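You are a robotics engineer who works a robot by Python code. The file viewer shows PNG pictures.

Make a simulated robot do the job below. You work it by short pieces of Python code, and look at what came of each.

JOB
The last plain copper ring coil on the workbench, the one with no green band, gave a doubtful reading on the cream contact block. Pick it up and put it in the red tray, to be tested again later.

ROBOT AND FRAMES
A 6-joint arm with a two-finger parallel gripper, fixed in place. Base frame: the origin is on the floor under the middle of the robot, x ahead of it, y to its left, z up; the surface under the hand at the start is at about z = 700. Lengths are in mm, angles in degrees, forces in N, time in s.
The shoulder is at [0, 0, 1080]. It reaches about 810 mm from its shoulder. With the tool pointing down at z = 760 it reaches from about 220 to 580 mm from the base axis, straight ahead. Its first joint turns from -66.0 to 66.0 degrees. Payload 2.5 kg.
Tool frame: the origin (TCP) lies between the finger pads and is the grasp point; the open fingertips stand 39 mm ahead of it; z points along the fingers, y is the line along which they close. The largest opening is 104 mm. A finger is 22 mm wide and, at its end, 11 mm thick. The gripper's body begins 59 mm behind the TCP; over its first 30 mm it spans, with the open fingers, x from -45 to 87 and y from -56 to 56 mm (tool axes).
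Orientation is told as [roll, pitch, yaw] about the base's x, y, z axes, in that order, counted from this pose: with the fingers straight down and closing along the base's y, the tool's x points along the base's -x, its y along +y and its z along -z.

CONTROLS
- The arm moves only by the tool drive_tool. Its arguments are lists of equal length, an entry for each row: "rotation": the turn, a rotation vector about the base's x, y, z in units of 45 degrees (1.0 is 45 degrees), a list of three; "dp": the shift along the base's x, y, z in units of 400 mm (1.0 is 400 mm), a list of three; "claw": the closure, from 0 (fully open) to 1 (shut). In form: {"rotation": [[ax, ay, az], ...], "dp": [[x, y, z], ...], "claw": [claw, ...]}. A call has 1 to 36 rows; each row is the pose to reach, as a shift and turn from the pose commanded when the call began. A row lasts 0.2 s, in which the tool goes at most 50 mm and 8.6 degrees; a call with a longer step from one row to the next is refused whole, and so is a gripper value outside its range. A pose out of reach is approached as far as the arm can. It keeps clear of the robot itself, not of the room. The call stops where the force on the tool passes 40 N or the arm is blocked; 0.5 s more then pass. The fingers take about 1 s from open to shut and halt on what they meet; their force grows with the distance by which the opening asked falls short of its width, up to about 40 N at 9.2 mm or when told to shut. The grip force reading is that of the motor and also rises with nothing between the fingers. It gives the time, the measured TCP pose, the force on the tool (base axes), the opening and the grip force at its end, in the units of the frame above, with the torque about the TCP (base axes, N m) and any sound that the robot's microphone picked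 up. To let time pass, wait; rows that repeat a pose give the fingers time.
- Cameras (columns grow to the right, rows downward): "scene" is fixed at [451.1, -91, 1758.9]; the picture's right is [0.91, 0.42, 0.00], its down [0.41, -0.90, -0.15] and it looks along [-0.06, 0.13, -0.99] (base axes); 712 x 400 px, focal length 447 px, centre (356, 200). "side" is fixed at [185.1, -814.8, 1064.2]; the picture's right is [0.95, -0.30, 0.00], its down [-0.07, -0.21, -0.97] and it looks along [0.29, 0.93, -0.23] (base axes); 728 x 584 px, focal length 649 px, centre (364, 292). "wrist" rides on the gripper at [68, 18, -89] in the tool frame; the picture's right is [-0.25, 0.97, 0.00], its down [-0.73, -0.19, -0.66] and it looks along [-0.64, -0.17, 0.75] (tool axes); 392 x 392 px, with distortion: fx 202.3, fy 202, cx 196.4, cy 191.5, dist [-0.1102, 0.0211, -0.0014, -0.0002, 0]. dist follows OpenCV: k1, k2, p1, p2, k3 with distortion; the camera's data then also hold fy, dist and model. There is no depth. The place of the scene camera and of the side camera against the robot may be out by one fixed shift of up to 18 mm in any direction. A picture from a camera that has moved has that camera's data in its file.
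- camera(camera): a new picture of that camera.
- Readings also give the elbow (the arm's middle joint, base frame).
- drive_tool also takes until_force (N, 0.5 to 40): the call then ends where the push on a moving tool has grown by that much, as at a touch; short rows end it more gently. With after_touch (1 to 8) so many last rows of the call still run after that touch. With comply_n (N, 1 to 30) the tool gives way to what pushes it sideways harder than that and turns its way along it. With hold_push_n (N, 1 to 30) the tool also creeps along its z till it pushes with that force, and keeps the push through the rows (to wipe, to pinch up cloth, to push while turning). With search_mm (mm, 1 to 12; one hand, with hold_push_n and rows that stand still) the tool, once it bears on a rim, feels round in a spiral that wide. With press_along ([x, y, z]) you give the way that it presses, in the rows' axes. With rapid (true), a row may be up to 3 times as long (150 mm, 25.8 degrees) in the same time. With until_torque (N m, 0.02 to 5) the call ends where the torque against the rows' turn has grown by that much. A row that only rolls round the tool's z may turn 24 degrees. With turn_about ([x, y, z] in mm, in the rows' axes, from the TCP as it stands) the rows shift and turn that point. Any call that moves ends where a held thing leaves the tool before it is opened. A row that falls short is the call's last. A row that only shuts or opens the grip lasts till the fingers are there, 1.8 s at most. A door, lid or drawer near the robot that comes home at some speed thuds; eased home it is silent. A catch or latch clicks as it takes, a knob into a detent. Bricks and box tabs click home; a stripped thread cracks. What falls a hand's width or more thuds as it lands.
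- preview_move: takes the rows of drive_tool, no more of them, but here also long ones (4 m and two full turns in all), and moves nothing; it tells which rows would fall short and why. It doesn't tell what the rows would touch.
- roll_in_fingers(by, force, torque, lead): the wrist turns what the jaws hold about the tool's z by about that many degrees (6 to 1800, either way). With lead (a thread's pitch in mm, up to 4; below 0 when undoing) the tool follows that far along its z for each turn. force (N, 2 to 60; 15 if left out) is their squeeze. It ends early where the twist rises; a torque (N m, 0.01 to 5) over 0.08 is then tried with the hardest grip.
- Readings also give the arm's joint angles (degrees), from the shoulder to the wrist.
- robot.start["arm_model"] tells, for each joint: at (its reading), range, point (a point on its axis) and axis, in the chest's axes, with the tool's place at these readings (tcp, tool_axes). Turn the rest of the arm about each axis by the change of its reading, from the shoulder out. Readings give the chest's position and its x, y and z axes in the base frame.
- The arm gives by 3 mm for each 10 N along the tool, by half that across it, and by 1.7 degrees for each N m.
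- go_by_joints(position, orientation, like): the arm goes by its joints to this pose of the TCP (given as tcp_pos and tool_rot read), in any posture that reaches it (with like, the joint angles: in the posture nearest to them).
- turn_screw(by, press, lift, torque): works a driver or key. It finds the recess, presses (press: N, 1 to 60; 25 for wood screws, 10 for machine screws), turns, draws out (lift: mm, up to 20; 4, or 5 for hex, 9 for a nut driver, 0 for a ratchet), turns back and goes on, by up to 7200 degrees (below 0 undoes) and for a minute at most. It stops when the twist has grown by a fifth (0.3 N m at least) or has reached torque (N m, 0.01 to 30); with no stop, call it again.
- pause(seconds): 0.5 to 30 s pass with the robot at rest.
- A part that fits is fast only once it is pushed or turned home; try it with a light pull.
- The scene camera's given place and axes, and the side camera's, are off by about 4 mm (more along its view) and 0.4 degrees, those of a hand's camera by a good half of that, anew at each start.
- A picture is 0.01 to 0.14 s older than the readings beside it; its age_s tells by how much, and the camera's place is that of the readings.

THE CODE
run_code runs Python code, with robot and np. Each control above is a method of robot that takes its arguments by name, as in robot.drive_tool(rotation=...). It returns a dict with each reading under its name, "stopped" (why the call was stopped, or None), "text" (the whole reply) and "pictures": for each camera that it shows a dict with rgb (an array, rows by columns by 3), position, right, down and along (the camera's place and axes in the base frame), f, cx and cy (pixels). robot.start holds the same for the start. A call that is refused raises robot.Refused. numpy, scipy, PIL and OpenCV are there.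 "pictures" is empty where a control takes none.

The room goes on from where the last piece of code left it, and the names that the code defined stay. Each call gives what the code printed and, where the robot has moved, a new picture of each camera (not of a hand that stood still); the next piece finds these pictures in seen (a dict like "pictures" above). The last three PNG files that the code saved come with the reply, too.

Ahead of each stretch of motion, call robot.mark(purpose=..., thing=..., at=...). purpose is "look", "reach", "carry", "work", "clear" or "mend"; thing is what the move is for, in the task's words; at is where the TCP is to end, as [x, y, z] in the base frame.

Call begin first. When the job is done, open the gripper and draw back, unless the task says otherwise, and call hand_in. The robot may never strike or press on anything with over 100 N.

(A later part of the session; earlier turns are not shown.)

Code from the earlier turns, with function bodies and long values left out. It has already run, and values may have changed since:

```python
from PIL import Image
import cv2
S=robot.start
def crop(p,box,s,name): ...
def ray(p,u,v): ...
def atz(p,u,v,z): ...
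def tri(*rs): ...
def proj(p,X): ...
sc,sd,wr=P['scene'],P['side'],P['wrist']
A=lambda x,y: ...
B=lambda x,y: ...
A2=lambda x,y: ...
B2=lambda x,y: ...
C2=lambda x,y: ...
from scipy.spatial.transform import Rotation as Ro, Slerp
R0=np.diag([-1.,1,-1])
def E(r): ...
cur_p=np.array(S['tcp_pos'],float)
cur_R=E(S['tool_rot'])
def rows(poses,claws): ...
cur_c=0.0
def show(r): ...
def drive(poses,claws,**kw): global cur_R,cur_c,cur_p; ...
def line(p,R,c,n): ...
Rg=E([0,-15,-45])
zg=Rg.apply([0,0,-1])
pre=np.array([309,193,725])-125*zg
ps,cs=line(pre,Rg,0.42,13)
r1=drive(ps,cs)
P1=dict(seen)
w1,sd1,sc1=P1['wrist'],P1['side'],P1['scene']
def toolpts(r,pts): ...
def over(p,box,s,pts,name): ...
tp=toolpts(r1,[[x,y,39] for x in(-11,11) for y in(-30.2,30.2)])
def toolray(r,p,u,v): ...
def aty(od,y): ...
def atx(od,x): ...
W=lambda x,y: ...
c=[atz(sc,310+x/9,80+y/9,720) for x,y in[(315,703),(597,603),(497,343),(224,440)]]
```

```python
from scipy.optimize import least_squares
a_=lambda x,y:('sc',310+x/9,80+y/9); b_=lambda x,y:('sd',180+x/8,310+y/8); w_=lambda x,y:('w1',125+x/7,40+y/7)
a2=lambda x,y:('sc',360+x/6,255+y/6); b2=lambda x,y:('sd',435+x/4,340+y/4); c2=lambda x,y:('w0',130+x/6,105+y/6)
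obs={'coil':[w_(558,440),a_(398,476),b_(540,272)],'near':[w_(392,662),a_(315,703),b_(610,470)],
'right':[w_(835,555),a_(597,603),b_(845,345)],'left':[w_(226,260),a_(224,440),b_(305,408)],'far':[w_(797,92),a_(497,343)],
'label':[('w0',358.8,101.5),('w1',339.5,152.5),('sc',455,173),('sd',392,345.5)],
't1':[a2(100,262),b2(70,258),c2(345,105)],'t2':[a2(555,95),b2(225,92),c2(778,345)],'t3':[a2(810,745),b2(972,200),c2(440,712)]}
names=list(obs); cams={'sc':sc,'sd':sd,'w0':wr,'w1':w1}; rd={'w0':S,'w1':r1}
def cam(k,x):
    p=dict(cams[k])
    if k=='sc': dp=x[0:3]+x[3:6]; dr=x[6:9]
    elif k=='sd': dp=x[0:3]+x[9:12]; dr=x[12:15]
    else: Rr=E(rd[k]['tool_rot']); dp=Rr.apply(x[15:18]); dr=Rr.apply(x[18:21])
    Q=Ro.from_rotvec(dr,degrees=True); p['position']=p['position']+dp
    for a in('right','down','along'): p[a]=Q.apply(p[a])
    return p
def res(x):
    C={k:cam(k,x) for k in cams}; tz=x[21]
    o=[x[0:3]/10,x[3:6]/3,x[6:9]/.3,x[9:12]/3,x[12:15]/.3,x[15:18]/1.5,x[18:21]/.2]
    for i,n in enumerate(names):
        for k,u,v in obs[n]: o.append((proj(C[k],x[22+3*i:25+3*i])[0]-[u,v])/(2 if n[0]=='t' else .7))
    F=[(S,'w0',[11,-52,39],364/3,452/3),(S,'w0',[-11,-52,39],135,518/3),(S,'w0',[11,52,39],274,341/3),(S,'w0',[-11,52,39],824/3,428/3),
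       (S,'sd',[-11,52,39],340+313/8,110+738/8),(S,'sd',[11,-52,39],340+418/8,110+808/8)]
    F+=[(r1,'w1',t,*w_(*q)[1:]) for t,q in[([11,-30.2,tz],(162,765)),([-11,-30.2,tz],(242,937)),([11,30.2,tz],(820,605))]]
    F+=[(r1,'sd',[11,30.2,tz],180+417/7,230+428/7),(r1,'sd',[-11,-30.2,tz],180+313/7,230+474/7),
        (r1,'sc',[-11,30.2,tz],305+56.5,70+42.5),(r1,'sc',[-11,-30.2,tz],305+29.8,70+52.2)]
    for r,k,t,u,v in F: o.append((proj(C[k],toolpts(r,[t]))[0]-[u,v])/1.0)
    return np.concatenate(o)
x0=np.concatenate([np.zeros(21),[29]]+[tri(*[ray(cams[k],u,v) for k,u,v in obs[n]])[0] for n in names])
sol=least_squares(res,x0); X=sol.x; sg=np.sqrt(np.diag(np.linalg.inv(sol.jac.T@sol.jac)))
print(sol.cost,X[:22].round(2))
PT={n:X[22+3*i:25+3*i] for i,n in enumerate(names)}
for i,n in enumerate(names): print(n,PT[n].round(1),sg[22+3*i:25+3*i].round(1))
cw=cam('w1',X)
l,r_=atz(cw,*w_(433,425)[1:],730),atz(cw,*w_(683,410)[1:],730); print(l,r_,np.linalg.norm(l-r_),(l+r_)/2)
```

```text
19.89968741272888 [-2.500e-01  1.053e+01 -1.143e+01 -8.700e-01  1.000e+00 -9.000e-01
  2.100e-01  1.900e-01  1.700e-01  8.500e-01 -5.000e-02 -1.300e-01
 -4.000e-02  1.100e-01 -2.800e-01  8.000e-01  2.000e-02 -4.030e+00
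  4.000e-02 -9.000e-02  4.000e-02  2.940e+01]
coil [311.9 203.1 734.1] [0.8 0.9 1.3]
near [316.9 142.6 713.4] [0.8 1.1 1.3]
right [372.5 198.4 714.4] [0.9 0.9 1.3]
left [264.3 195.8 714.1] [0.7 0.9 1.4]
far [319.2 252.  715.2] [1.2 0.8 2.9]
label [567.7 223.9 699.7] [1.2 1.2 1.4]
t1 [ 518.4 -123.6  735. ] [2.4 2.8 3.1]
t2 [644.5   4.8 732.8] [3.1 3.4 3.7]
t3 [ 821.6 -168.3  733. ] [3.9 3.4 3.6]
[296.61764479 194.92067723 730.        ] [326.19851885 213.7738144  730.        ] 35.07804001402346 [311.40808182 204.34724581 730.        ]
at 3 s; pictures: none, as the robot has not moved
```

```python
cc=np.array([311.8,203.4,726.5]); g=cc-19.3*zg
ps,cs=line(g,Rg,0.54,8)
cs=list(np.minimum(0.54,0.42+np.arange(1,9)*0.04))
robot.mark(purpose='reach',thing='plain copper ring coil',at=g.round(1).tolist())
r2=drive(ps,cs)
p=r2['pictures']; print(g,p.keys())
if 'side' in p:
    crop(p['side'],(190,280,310,390),8,'a.png'); crop(p['wrist'],(100,80,300,280),5,'b.png')
```

```text
time_s: 4.9
tcp_pos: [308.1, 205.9, 745.3]
tool_rot: [0.0, -15.1, -45.1]
contact_force: [0.1, -0.1, 0.6]
torque: [-0.01, -0.03, 0.0]
finger_gap: 47.9
finger_force: 0.1
joint angles: [-42.2, 62.0, 0.0, 110.9, -71.8, 19.0, 148.6]
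elbow: [224.9, 202.8, 1210.3]
joints allow a turn about the tool's z of: [20.0, -320.0]
chest position: [-0.8, 1.0, 1079.9]
chest axes: [[1.0, 0.0, 0.0], [0.0, 1.0, 0.0], [0.0, 0.0, 1.0]]
[308.26785485 206.93214515 745.14236845] dict_keys([])
at 5 s; pictures: scene, wrist, side
```

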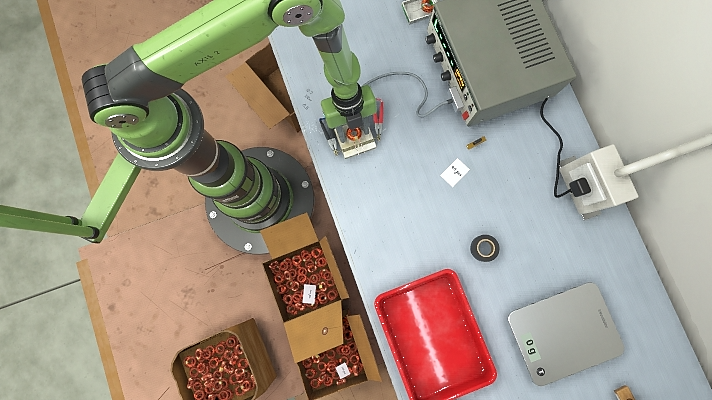

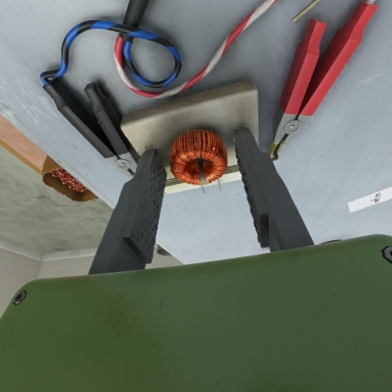

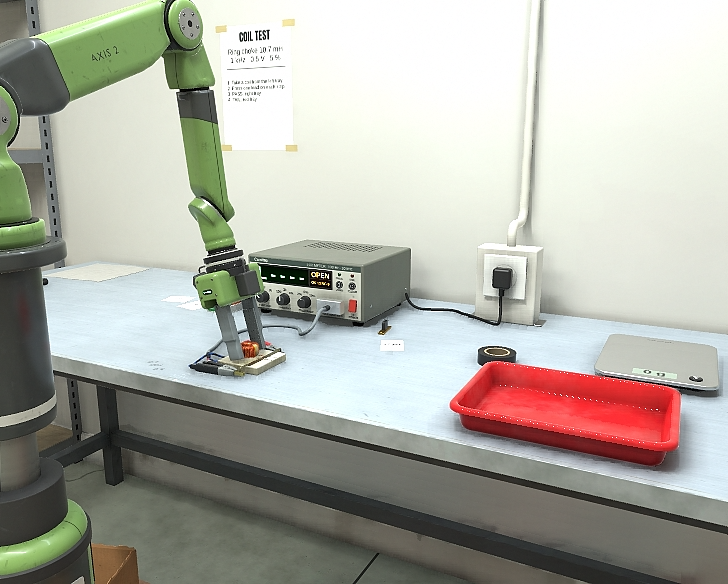

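```python
P2=dict(seen)
crop(P2['side'],(190,290,310,390),8,'a.png'); crop(P2['wrist'],(100,70,300,250),5,'b.png'); crop(P2['scene'],(315,90,395,170),10,'c.png')
```

```text
at 5 s; pictures: a.png, b.png, c.png
```

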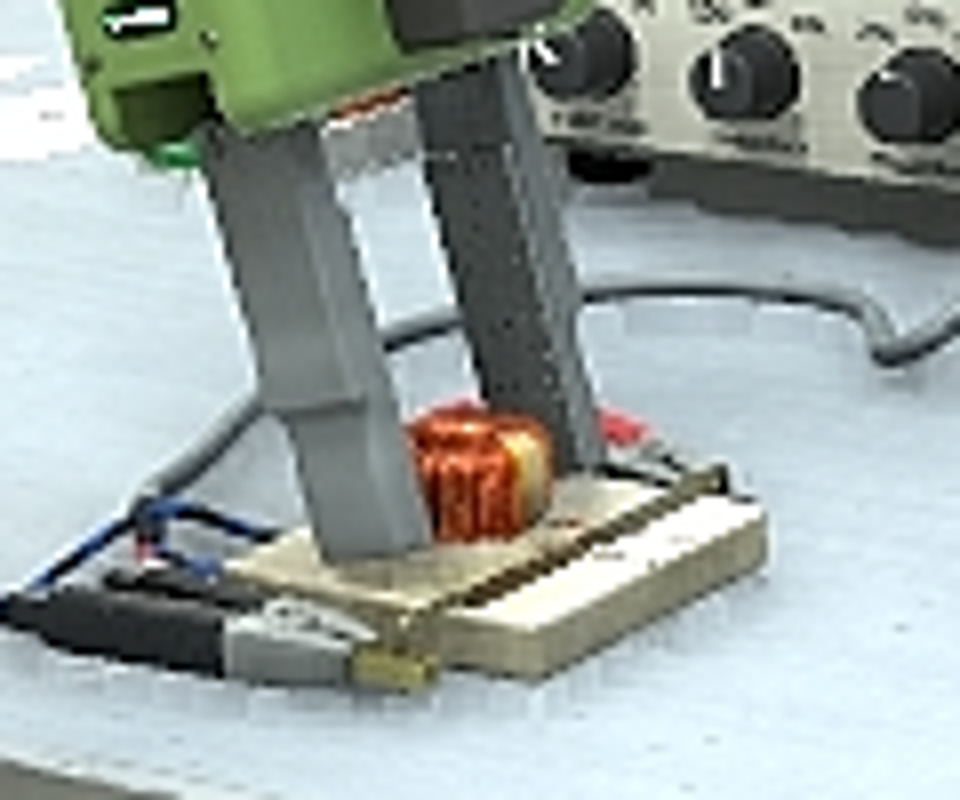

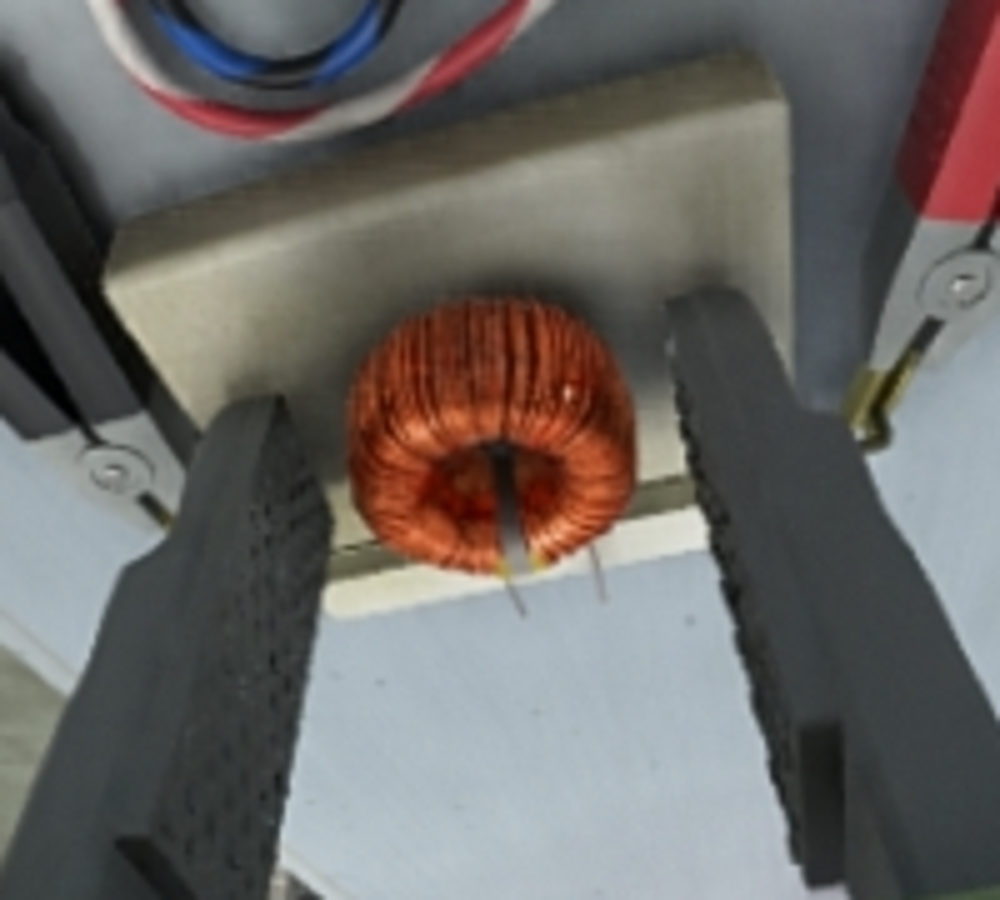

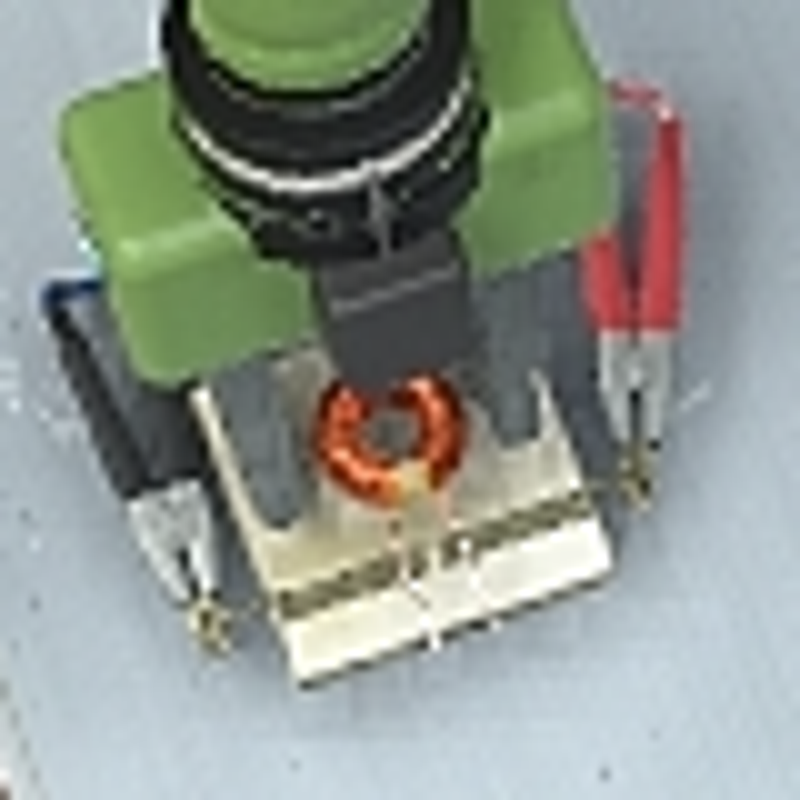

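```python
r3=drive([(cur_p,cur_R)],[0.73])
```

```text
time_s: 5.8
tcp_pos: [308.2, 205.9, 745.2]
tool_rot: [0.0, -15.1, -45.1]
contact_force: [-0.2, 1.7, -0.7]
mean force: [0.15, 0.04, -0.06]
torque: [-0.03, 0.0, 0.01]
finger_gap: 36.7
finger_force: 31.4
joint angles: [-42.2, 62.0, 0.0, 110.9, -71.8, 19.0, 148.7]
elbow: [224.9, 202.8, 1210.3]
joints allow a turn about the tool's z of: [20.0, -320.0]
chest position: [-0.8, 1.0, 1079.9]
chest axes: [[1.0, 0.0, 0.0], [0.0, 1.0, 0.0], [0.0, 0.0, 1.0]]
at 6 s; pictures: scene, wrist, side
```

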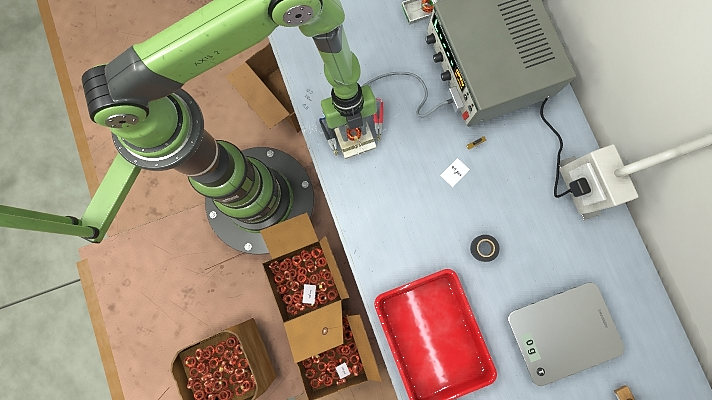

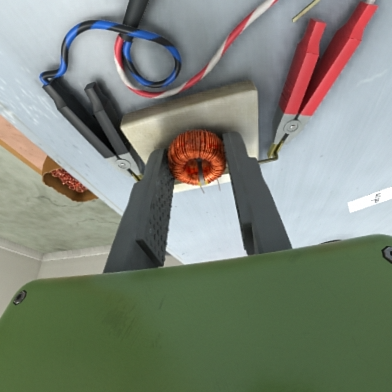

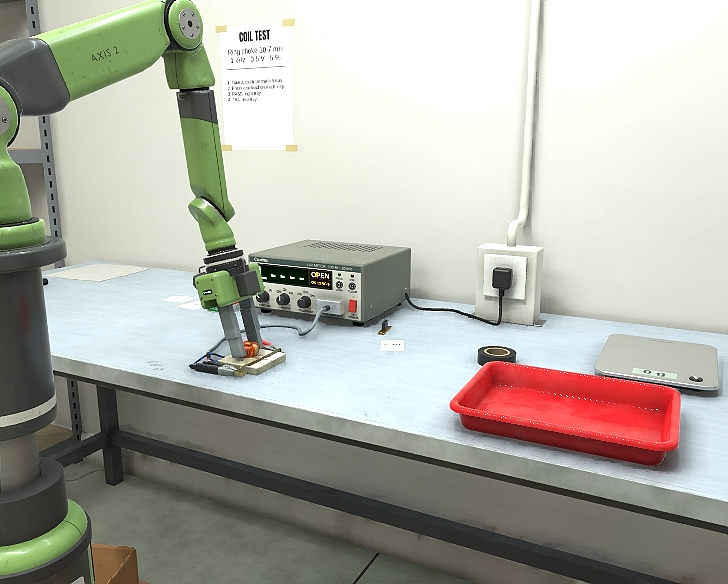

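```python
Rp=E([0,-15,-15])
for xy in[(636,-120),(628,-115),(620,-110)]:
    print(xy,robot.preview_move(**rows([((*xy,800),Rp),((*xy,745),Rp),((*xy,726),Rp)],[.73]*3))['text'])
def bez(ctrl,R,n):
    ctrl=np.array(ctrl,float); m=len(ctrl)-1
    from math import comb
    u=np.linspace(0,1,500); C=sum(comb(m,i)*(u**i*(1-u)**(m-i))[:,None]*ctrl[i] for i in range(m+1))
    L=np.r_[0,np.cumsum(np.linalg.norm(np.diff(C,axis=0),axis=1))]
    t=np.arange(1,n+1)/n; s=3*t**2-2*t**3; sl=Slerp([0,1],Ro.concatenate([cur_R,R]))
    return [(np.array([np.interp(k*L[-1],L,C[:,j]) for j in range(3)]),sl(np.clip((k-.04)/.88,0,1))) for k in s]
end=np.array([622,-112,750.])
path=bez([cur_p,cur_p+[0,0,125],end+[-10,10,130],end],Rp,19)
print(np.array([p for p,_ in path]).round(0), np.linalg.norm(np.diff([cur_p]+[p for p,_ in path],axis=0),axis=1).round(0))
print(robot.preview_move(**rows(path,[.73]*len(path)))['text'])
pts=toolpts({'tcp_pos':[622,-112,734],'tool_rot':[0,-15,-15]},[[0,0,30]]+[[x,y,28] for x in(-11,11) for y in(-38,38)])
over(cam('sc',X),(360,255,510,400),6,pts,'a.png')
```

```text
(636, -120) would fall short: row 2, 3 (row 2: the arm is stretched; short by 19.0 mm and 0.0 degrees; no clear posture reaches the last pose from here; it does with the tool turned by [-8.0, -29.0, 0.0] degrees about the base axes)
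(628, -115) every row is in reach
(620, -110) every row is in reach
[[ 308.  207.  749.]
 [ 310.  205.  761.]
 [ 316.  199.  778.]
 [ 328.  187.  795.]
 [ 346.  168.  811.]
 [ 368.  146.  823.]
 [ 393.  120.  833.]
 [ 421.   92.  839.]
 [ 449.   63.  843.]
 [ 478.   34.  843.]
 [ 507.    5.  841.]
 [ 534.  -23.  835.]
 [ 560.  -49.  826.]
 [ 582.  -71.  814.]
 [ 600.  -90.  799.]
 [ 613. -102.  782.]
 [ 619. -109.  766.]
 [ 622. -112.  754.]
 [ 622. -112.  750.]] [ 4. 12. 19. 25. 30. 34. 37. 39. 41. 41. 41. 39. 37. 34. 30. 25. 19. 12.
  4.]
every row is in reach
at 6 s; pictures: scene, wrist, side, a.png
```

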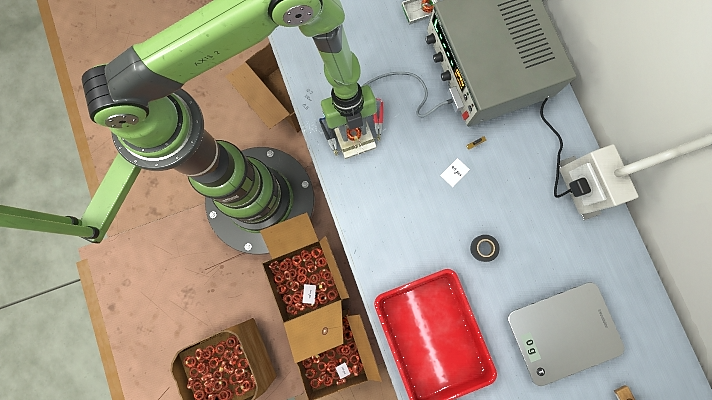

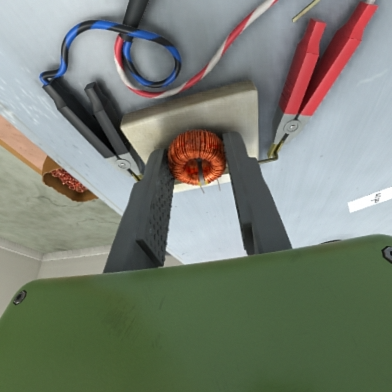

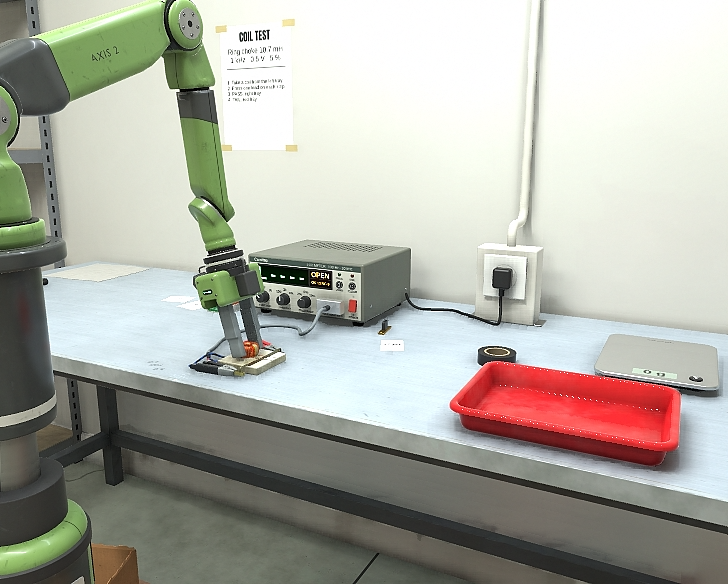

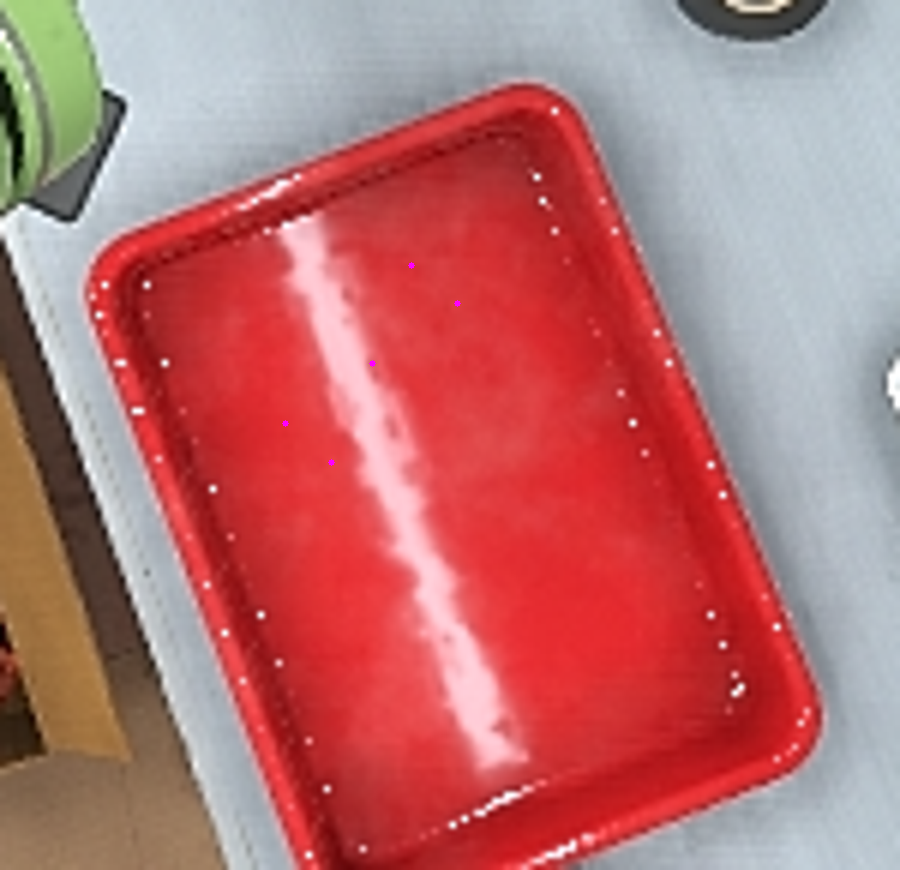

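```python
end=np.array([617,-111,745.])
path=bez([cur_p,cur_p+[0,0,130],end+[-8,8,135],end],Rp,19)
pv=robot.preview_move(**rows(path,[.73]*19))['text']; print(pv)
if pv.startswith('every'):
    robot.mark(purpose='carry',thing='plain copper ring coil to the red tray',at=[617,-111,734])
    r4=drive(path,[.73]*19)
```

```text
every row is in reach
time_s: 10.1
tcp_pos: [617.3, -111.9, 746.5]
tool_rot: [-0.1, -15.0, -15.0]
contact_force: [0.5, -0.4, -0.9]
torque: [0.0, 0.0, -0.02]
finger_gap: 36.7
finger_force: 31.4
joint angles: [9.9, 87.0, 0.0, 35.7, -15.0, 49.3, -6.5]
elbow: [326.5, -56.6, 1068.8]
joints allow a turn about the tool's z of: [180.0, -160.0]
chest position: [-0.8, 1.0, 1079.9]
chest axes: [[1.0, 0.0, 0.0], [0.0, 1.0, 0.0], [0.0, 0.0, 1.0]]
at 10 s; pictures: scene, wrist, side
```

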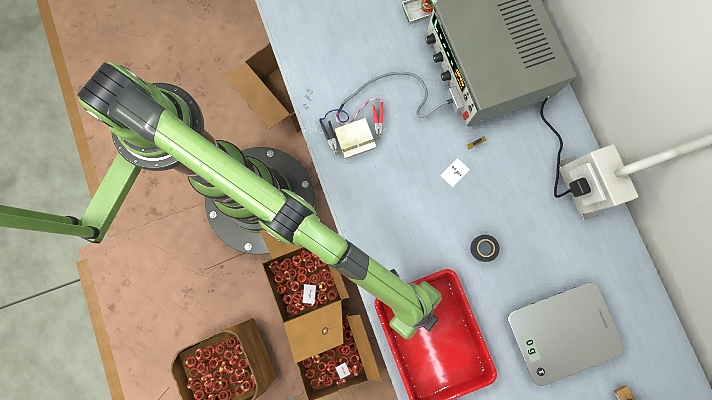

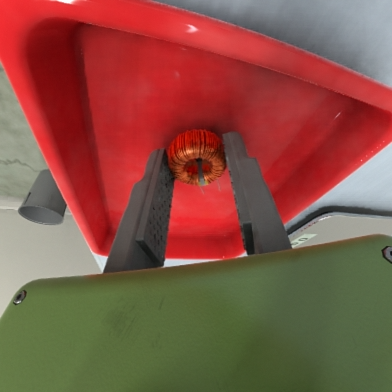

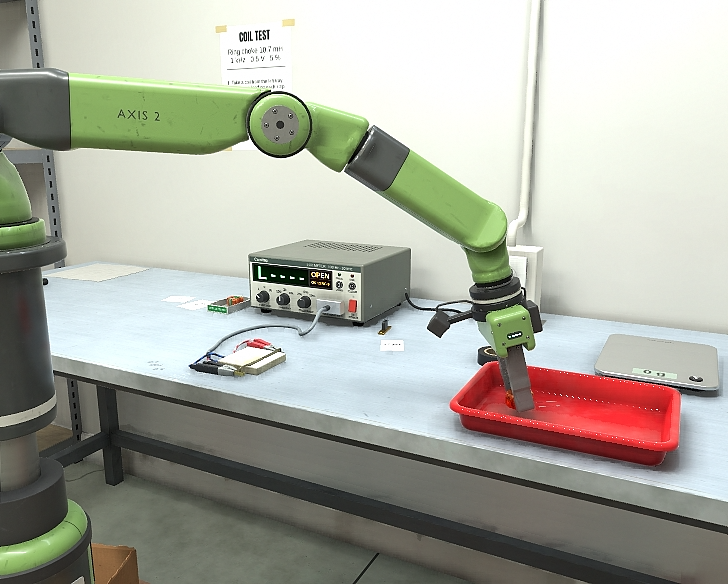

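```python
dz=[4,8,10.5,12.5,14.5,16.5,18.5]
r5=drive([(cur_p-[0,0,d],cur_R) for d in dz],[.73]*len(dz),until_force=3)
```

```text
time_s: 11.8
tcp_pos: [617.1, -111.5, 733.7]
tool_rot: [-0.1, -15.0, -15.0]
contact_force: [0.0, -0.1, -0.2]
torque: [-0.01, -0.02, 0.02]
finger_gap: 36.7
finger_force: 31.8
joint angles: [9.8, 89.8, 0.0, 32.1, -15.3, 50.4, -6.7]
elbow: [324.6, -55.0, 1055.6]
joints allow a turn about the tool's z of: [180.0, -160.0]
chest position: [-0.8, 1.0, 1079.9]
chest axes: [[1.0, 0.0, 0.0], [0.0, 1.0, 0.0], [0.0, 0.0, 1.0]]
stopped in row 6: the force on the tool changed by as much as was asked; the commanded pose now lies on the row's line, as far along as the tool got
at 12 s; pictures: scene, wrist, side
```

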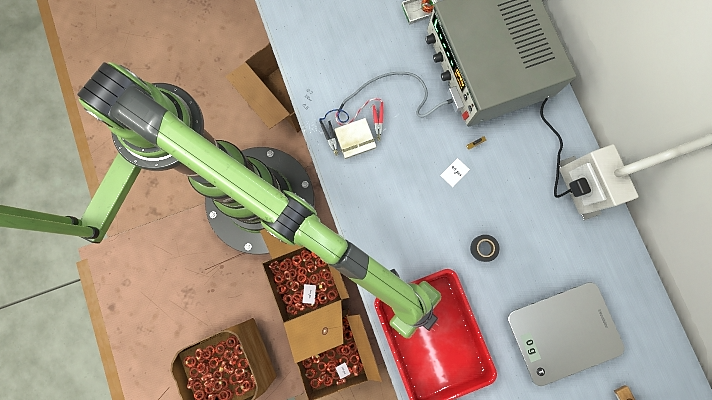

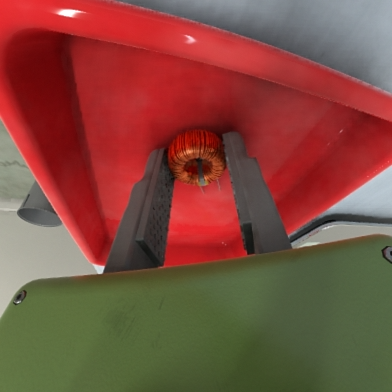

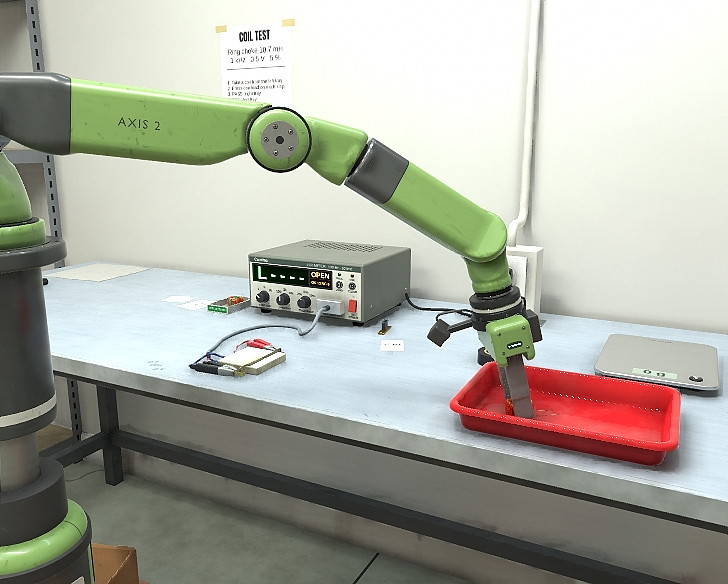

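```python
up=cur_p-160*Rp.apply([0,0,-1])
robot.mark(purpose='clear',thing='plain copper ring coil in the red tray',at=up.round(1).tolist())
r6=drive([(cur_p,cur_R)],[0.54])
if r6['finger_gap']>44 and not r6['stopped']:
    ps,cs=line(up,cur_R,0.0,8)
    r7=drive(ps,[.54,.54,.45,.3,.15,0,0,0])
    for k,box,s in[('side',(435,330,700,480),4),('scene',(360,255,510,400),6),('wrist',(110,20,300,200),5)]:
        crop(robot.camera(camera=k)['pictures'][k],box,s,k+'_end.png')
```

```text
time_s: 12.3
tcp_pos: [617.1, -111.5, 733.6]
tool_rot: [-0.1, -14.9, -15.0]
contact_force: [-0.6, 0.5, -0.6]
mean force: [0.05, -0.25, -0.15]
torque: [0.04, 0.0, -0.02]
finger_gap: 47.2
finger_force: 0.1
joint angles: [9.8, 89.8, 0.0, 32.1, -15.3, 50.4, -6.7]
elbow: [324.6, -55.0, 1055.6]
joints allow a turn about the tool's z of: [180.0, -160.0]
chest position: [-0.8, 1.0, 1079.9]
chest axes: [[1.0, 0.0, 0.0], [0.0, 1.0, 0.0], [0.0, 0.0, 1.0]]
time_s: 14.4
tcp_pos: [575.9, -101.1, 889.1]
tool_rot: [0.1, -15.2, -15.0]
contact_force: [0.1, -1.0, -0.5]
torque: [-0.03, -0.03, -0.02]
finger_gap: 103.6
finger_force: 0.0
joint angles: [9.4, 58.8, 0.0, 67.4, -13.7, 44.8, -4.7]
elbow: [293.2, -47.1, 1229.2]
joints allow a turn about the tool's z of: [170.0, -160.0]
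chest position: [-0.8, 1.0, 1079.9]
chest axes: [[1.0, 0.0, 0.0], [0.0, 1.0, 0.0], [0.0, 0.0, 1.0]]
at 14 s; pictures: scene, wrist, side, side_end.png, scene_end.png, wrist_end.png
```

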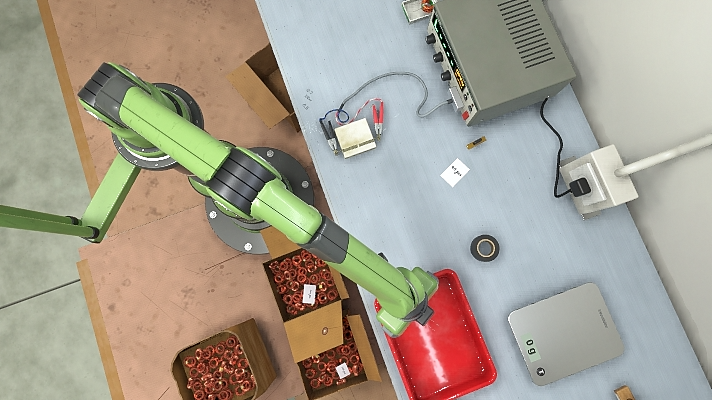

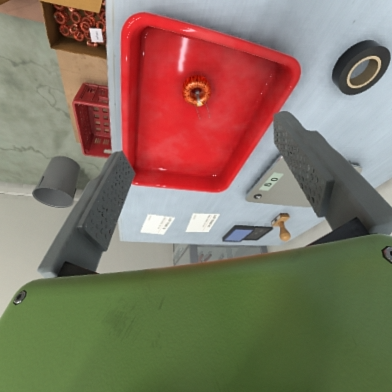

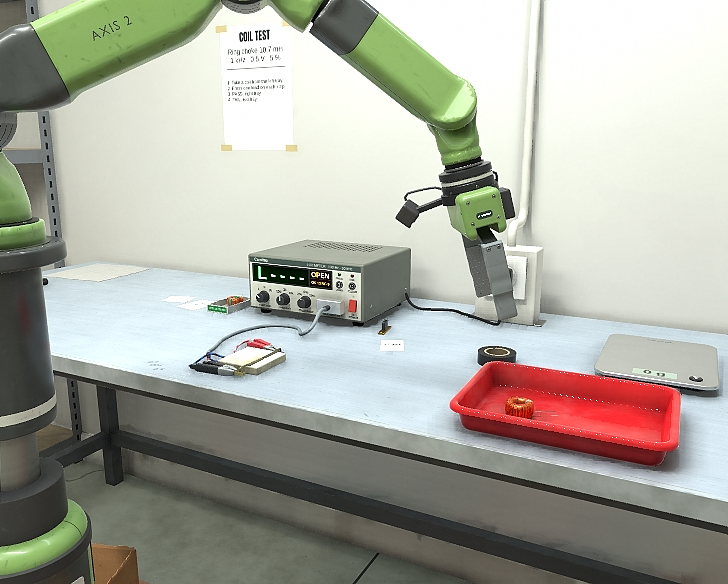

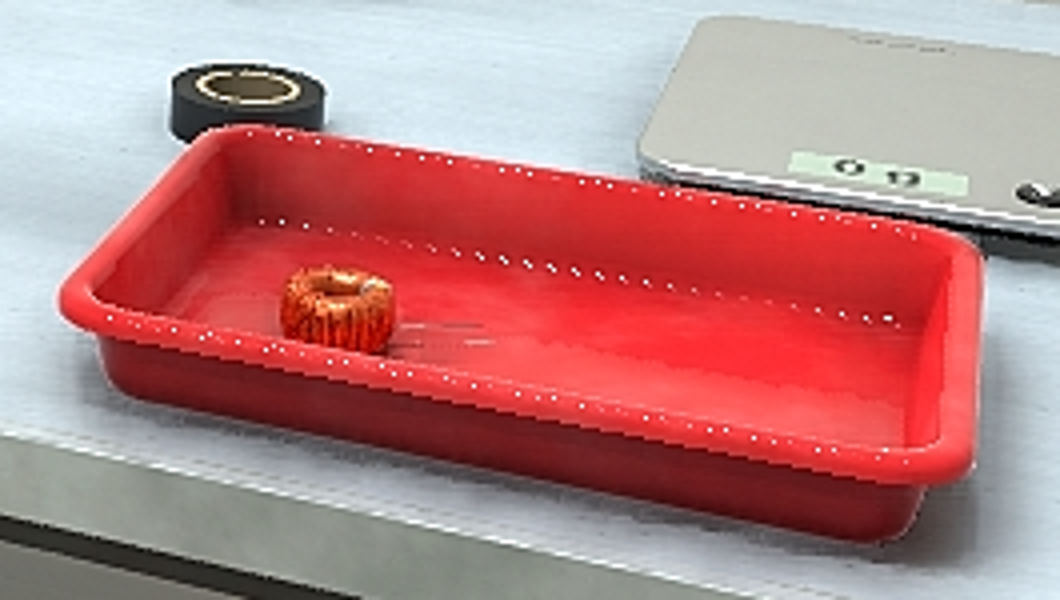

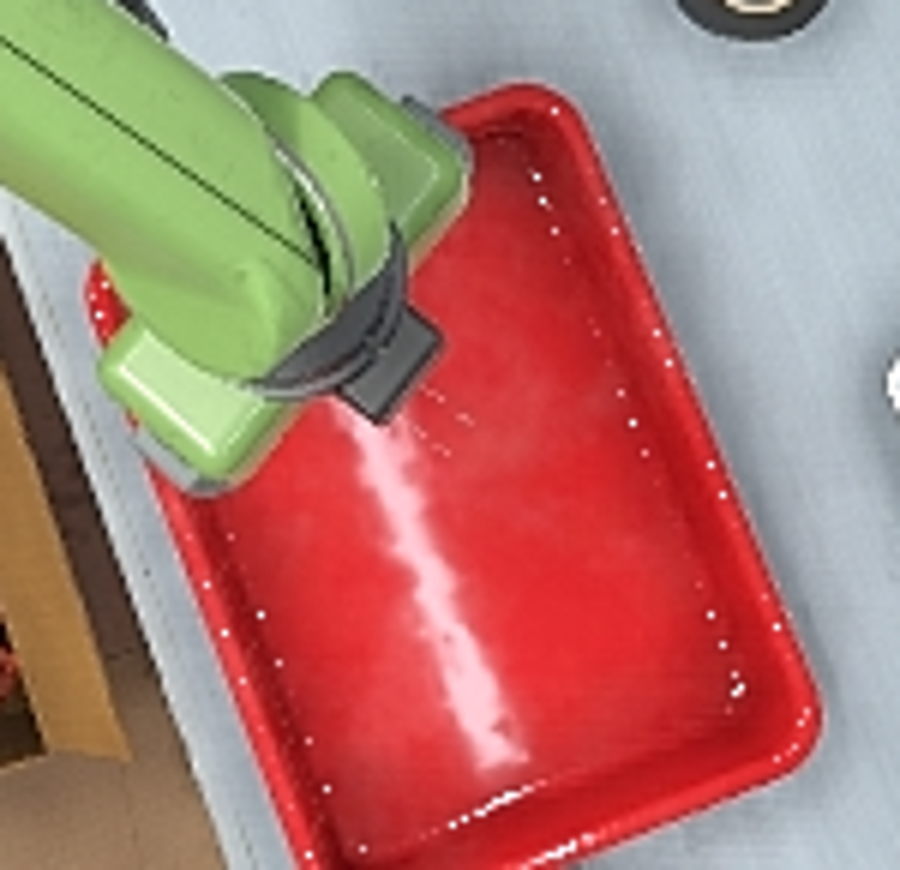

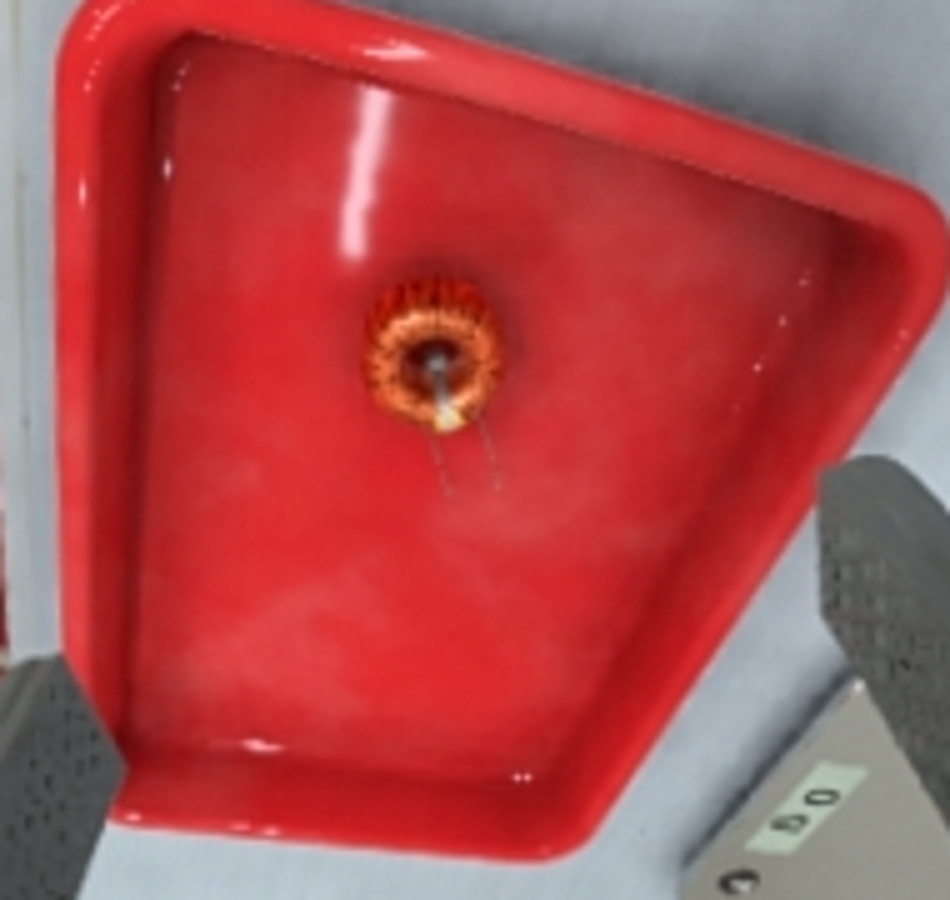

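Request:
hand_in()

```text
Handed in.
```

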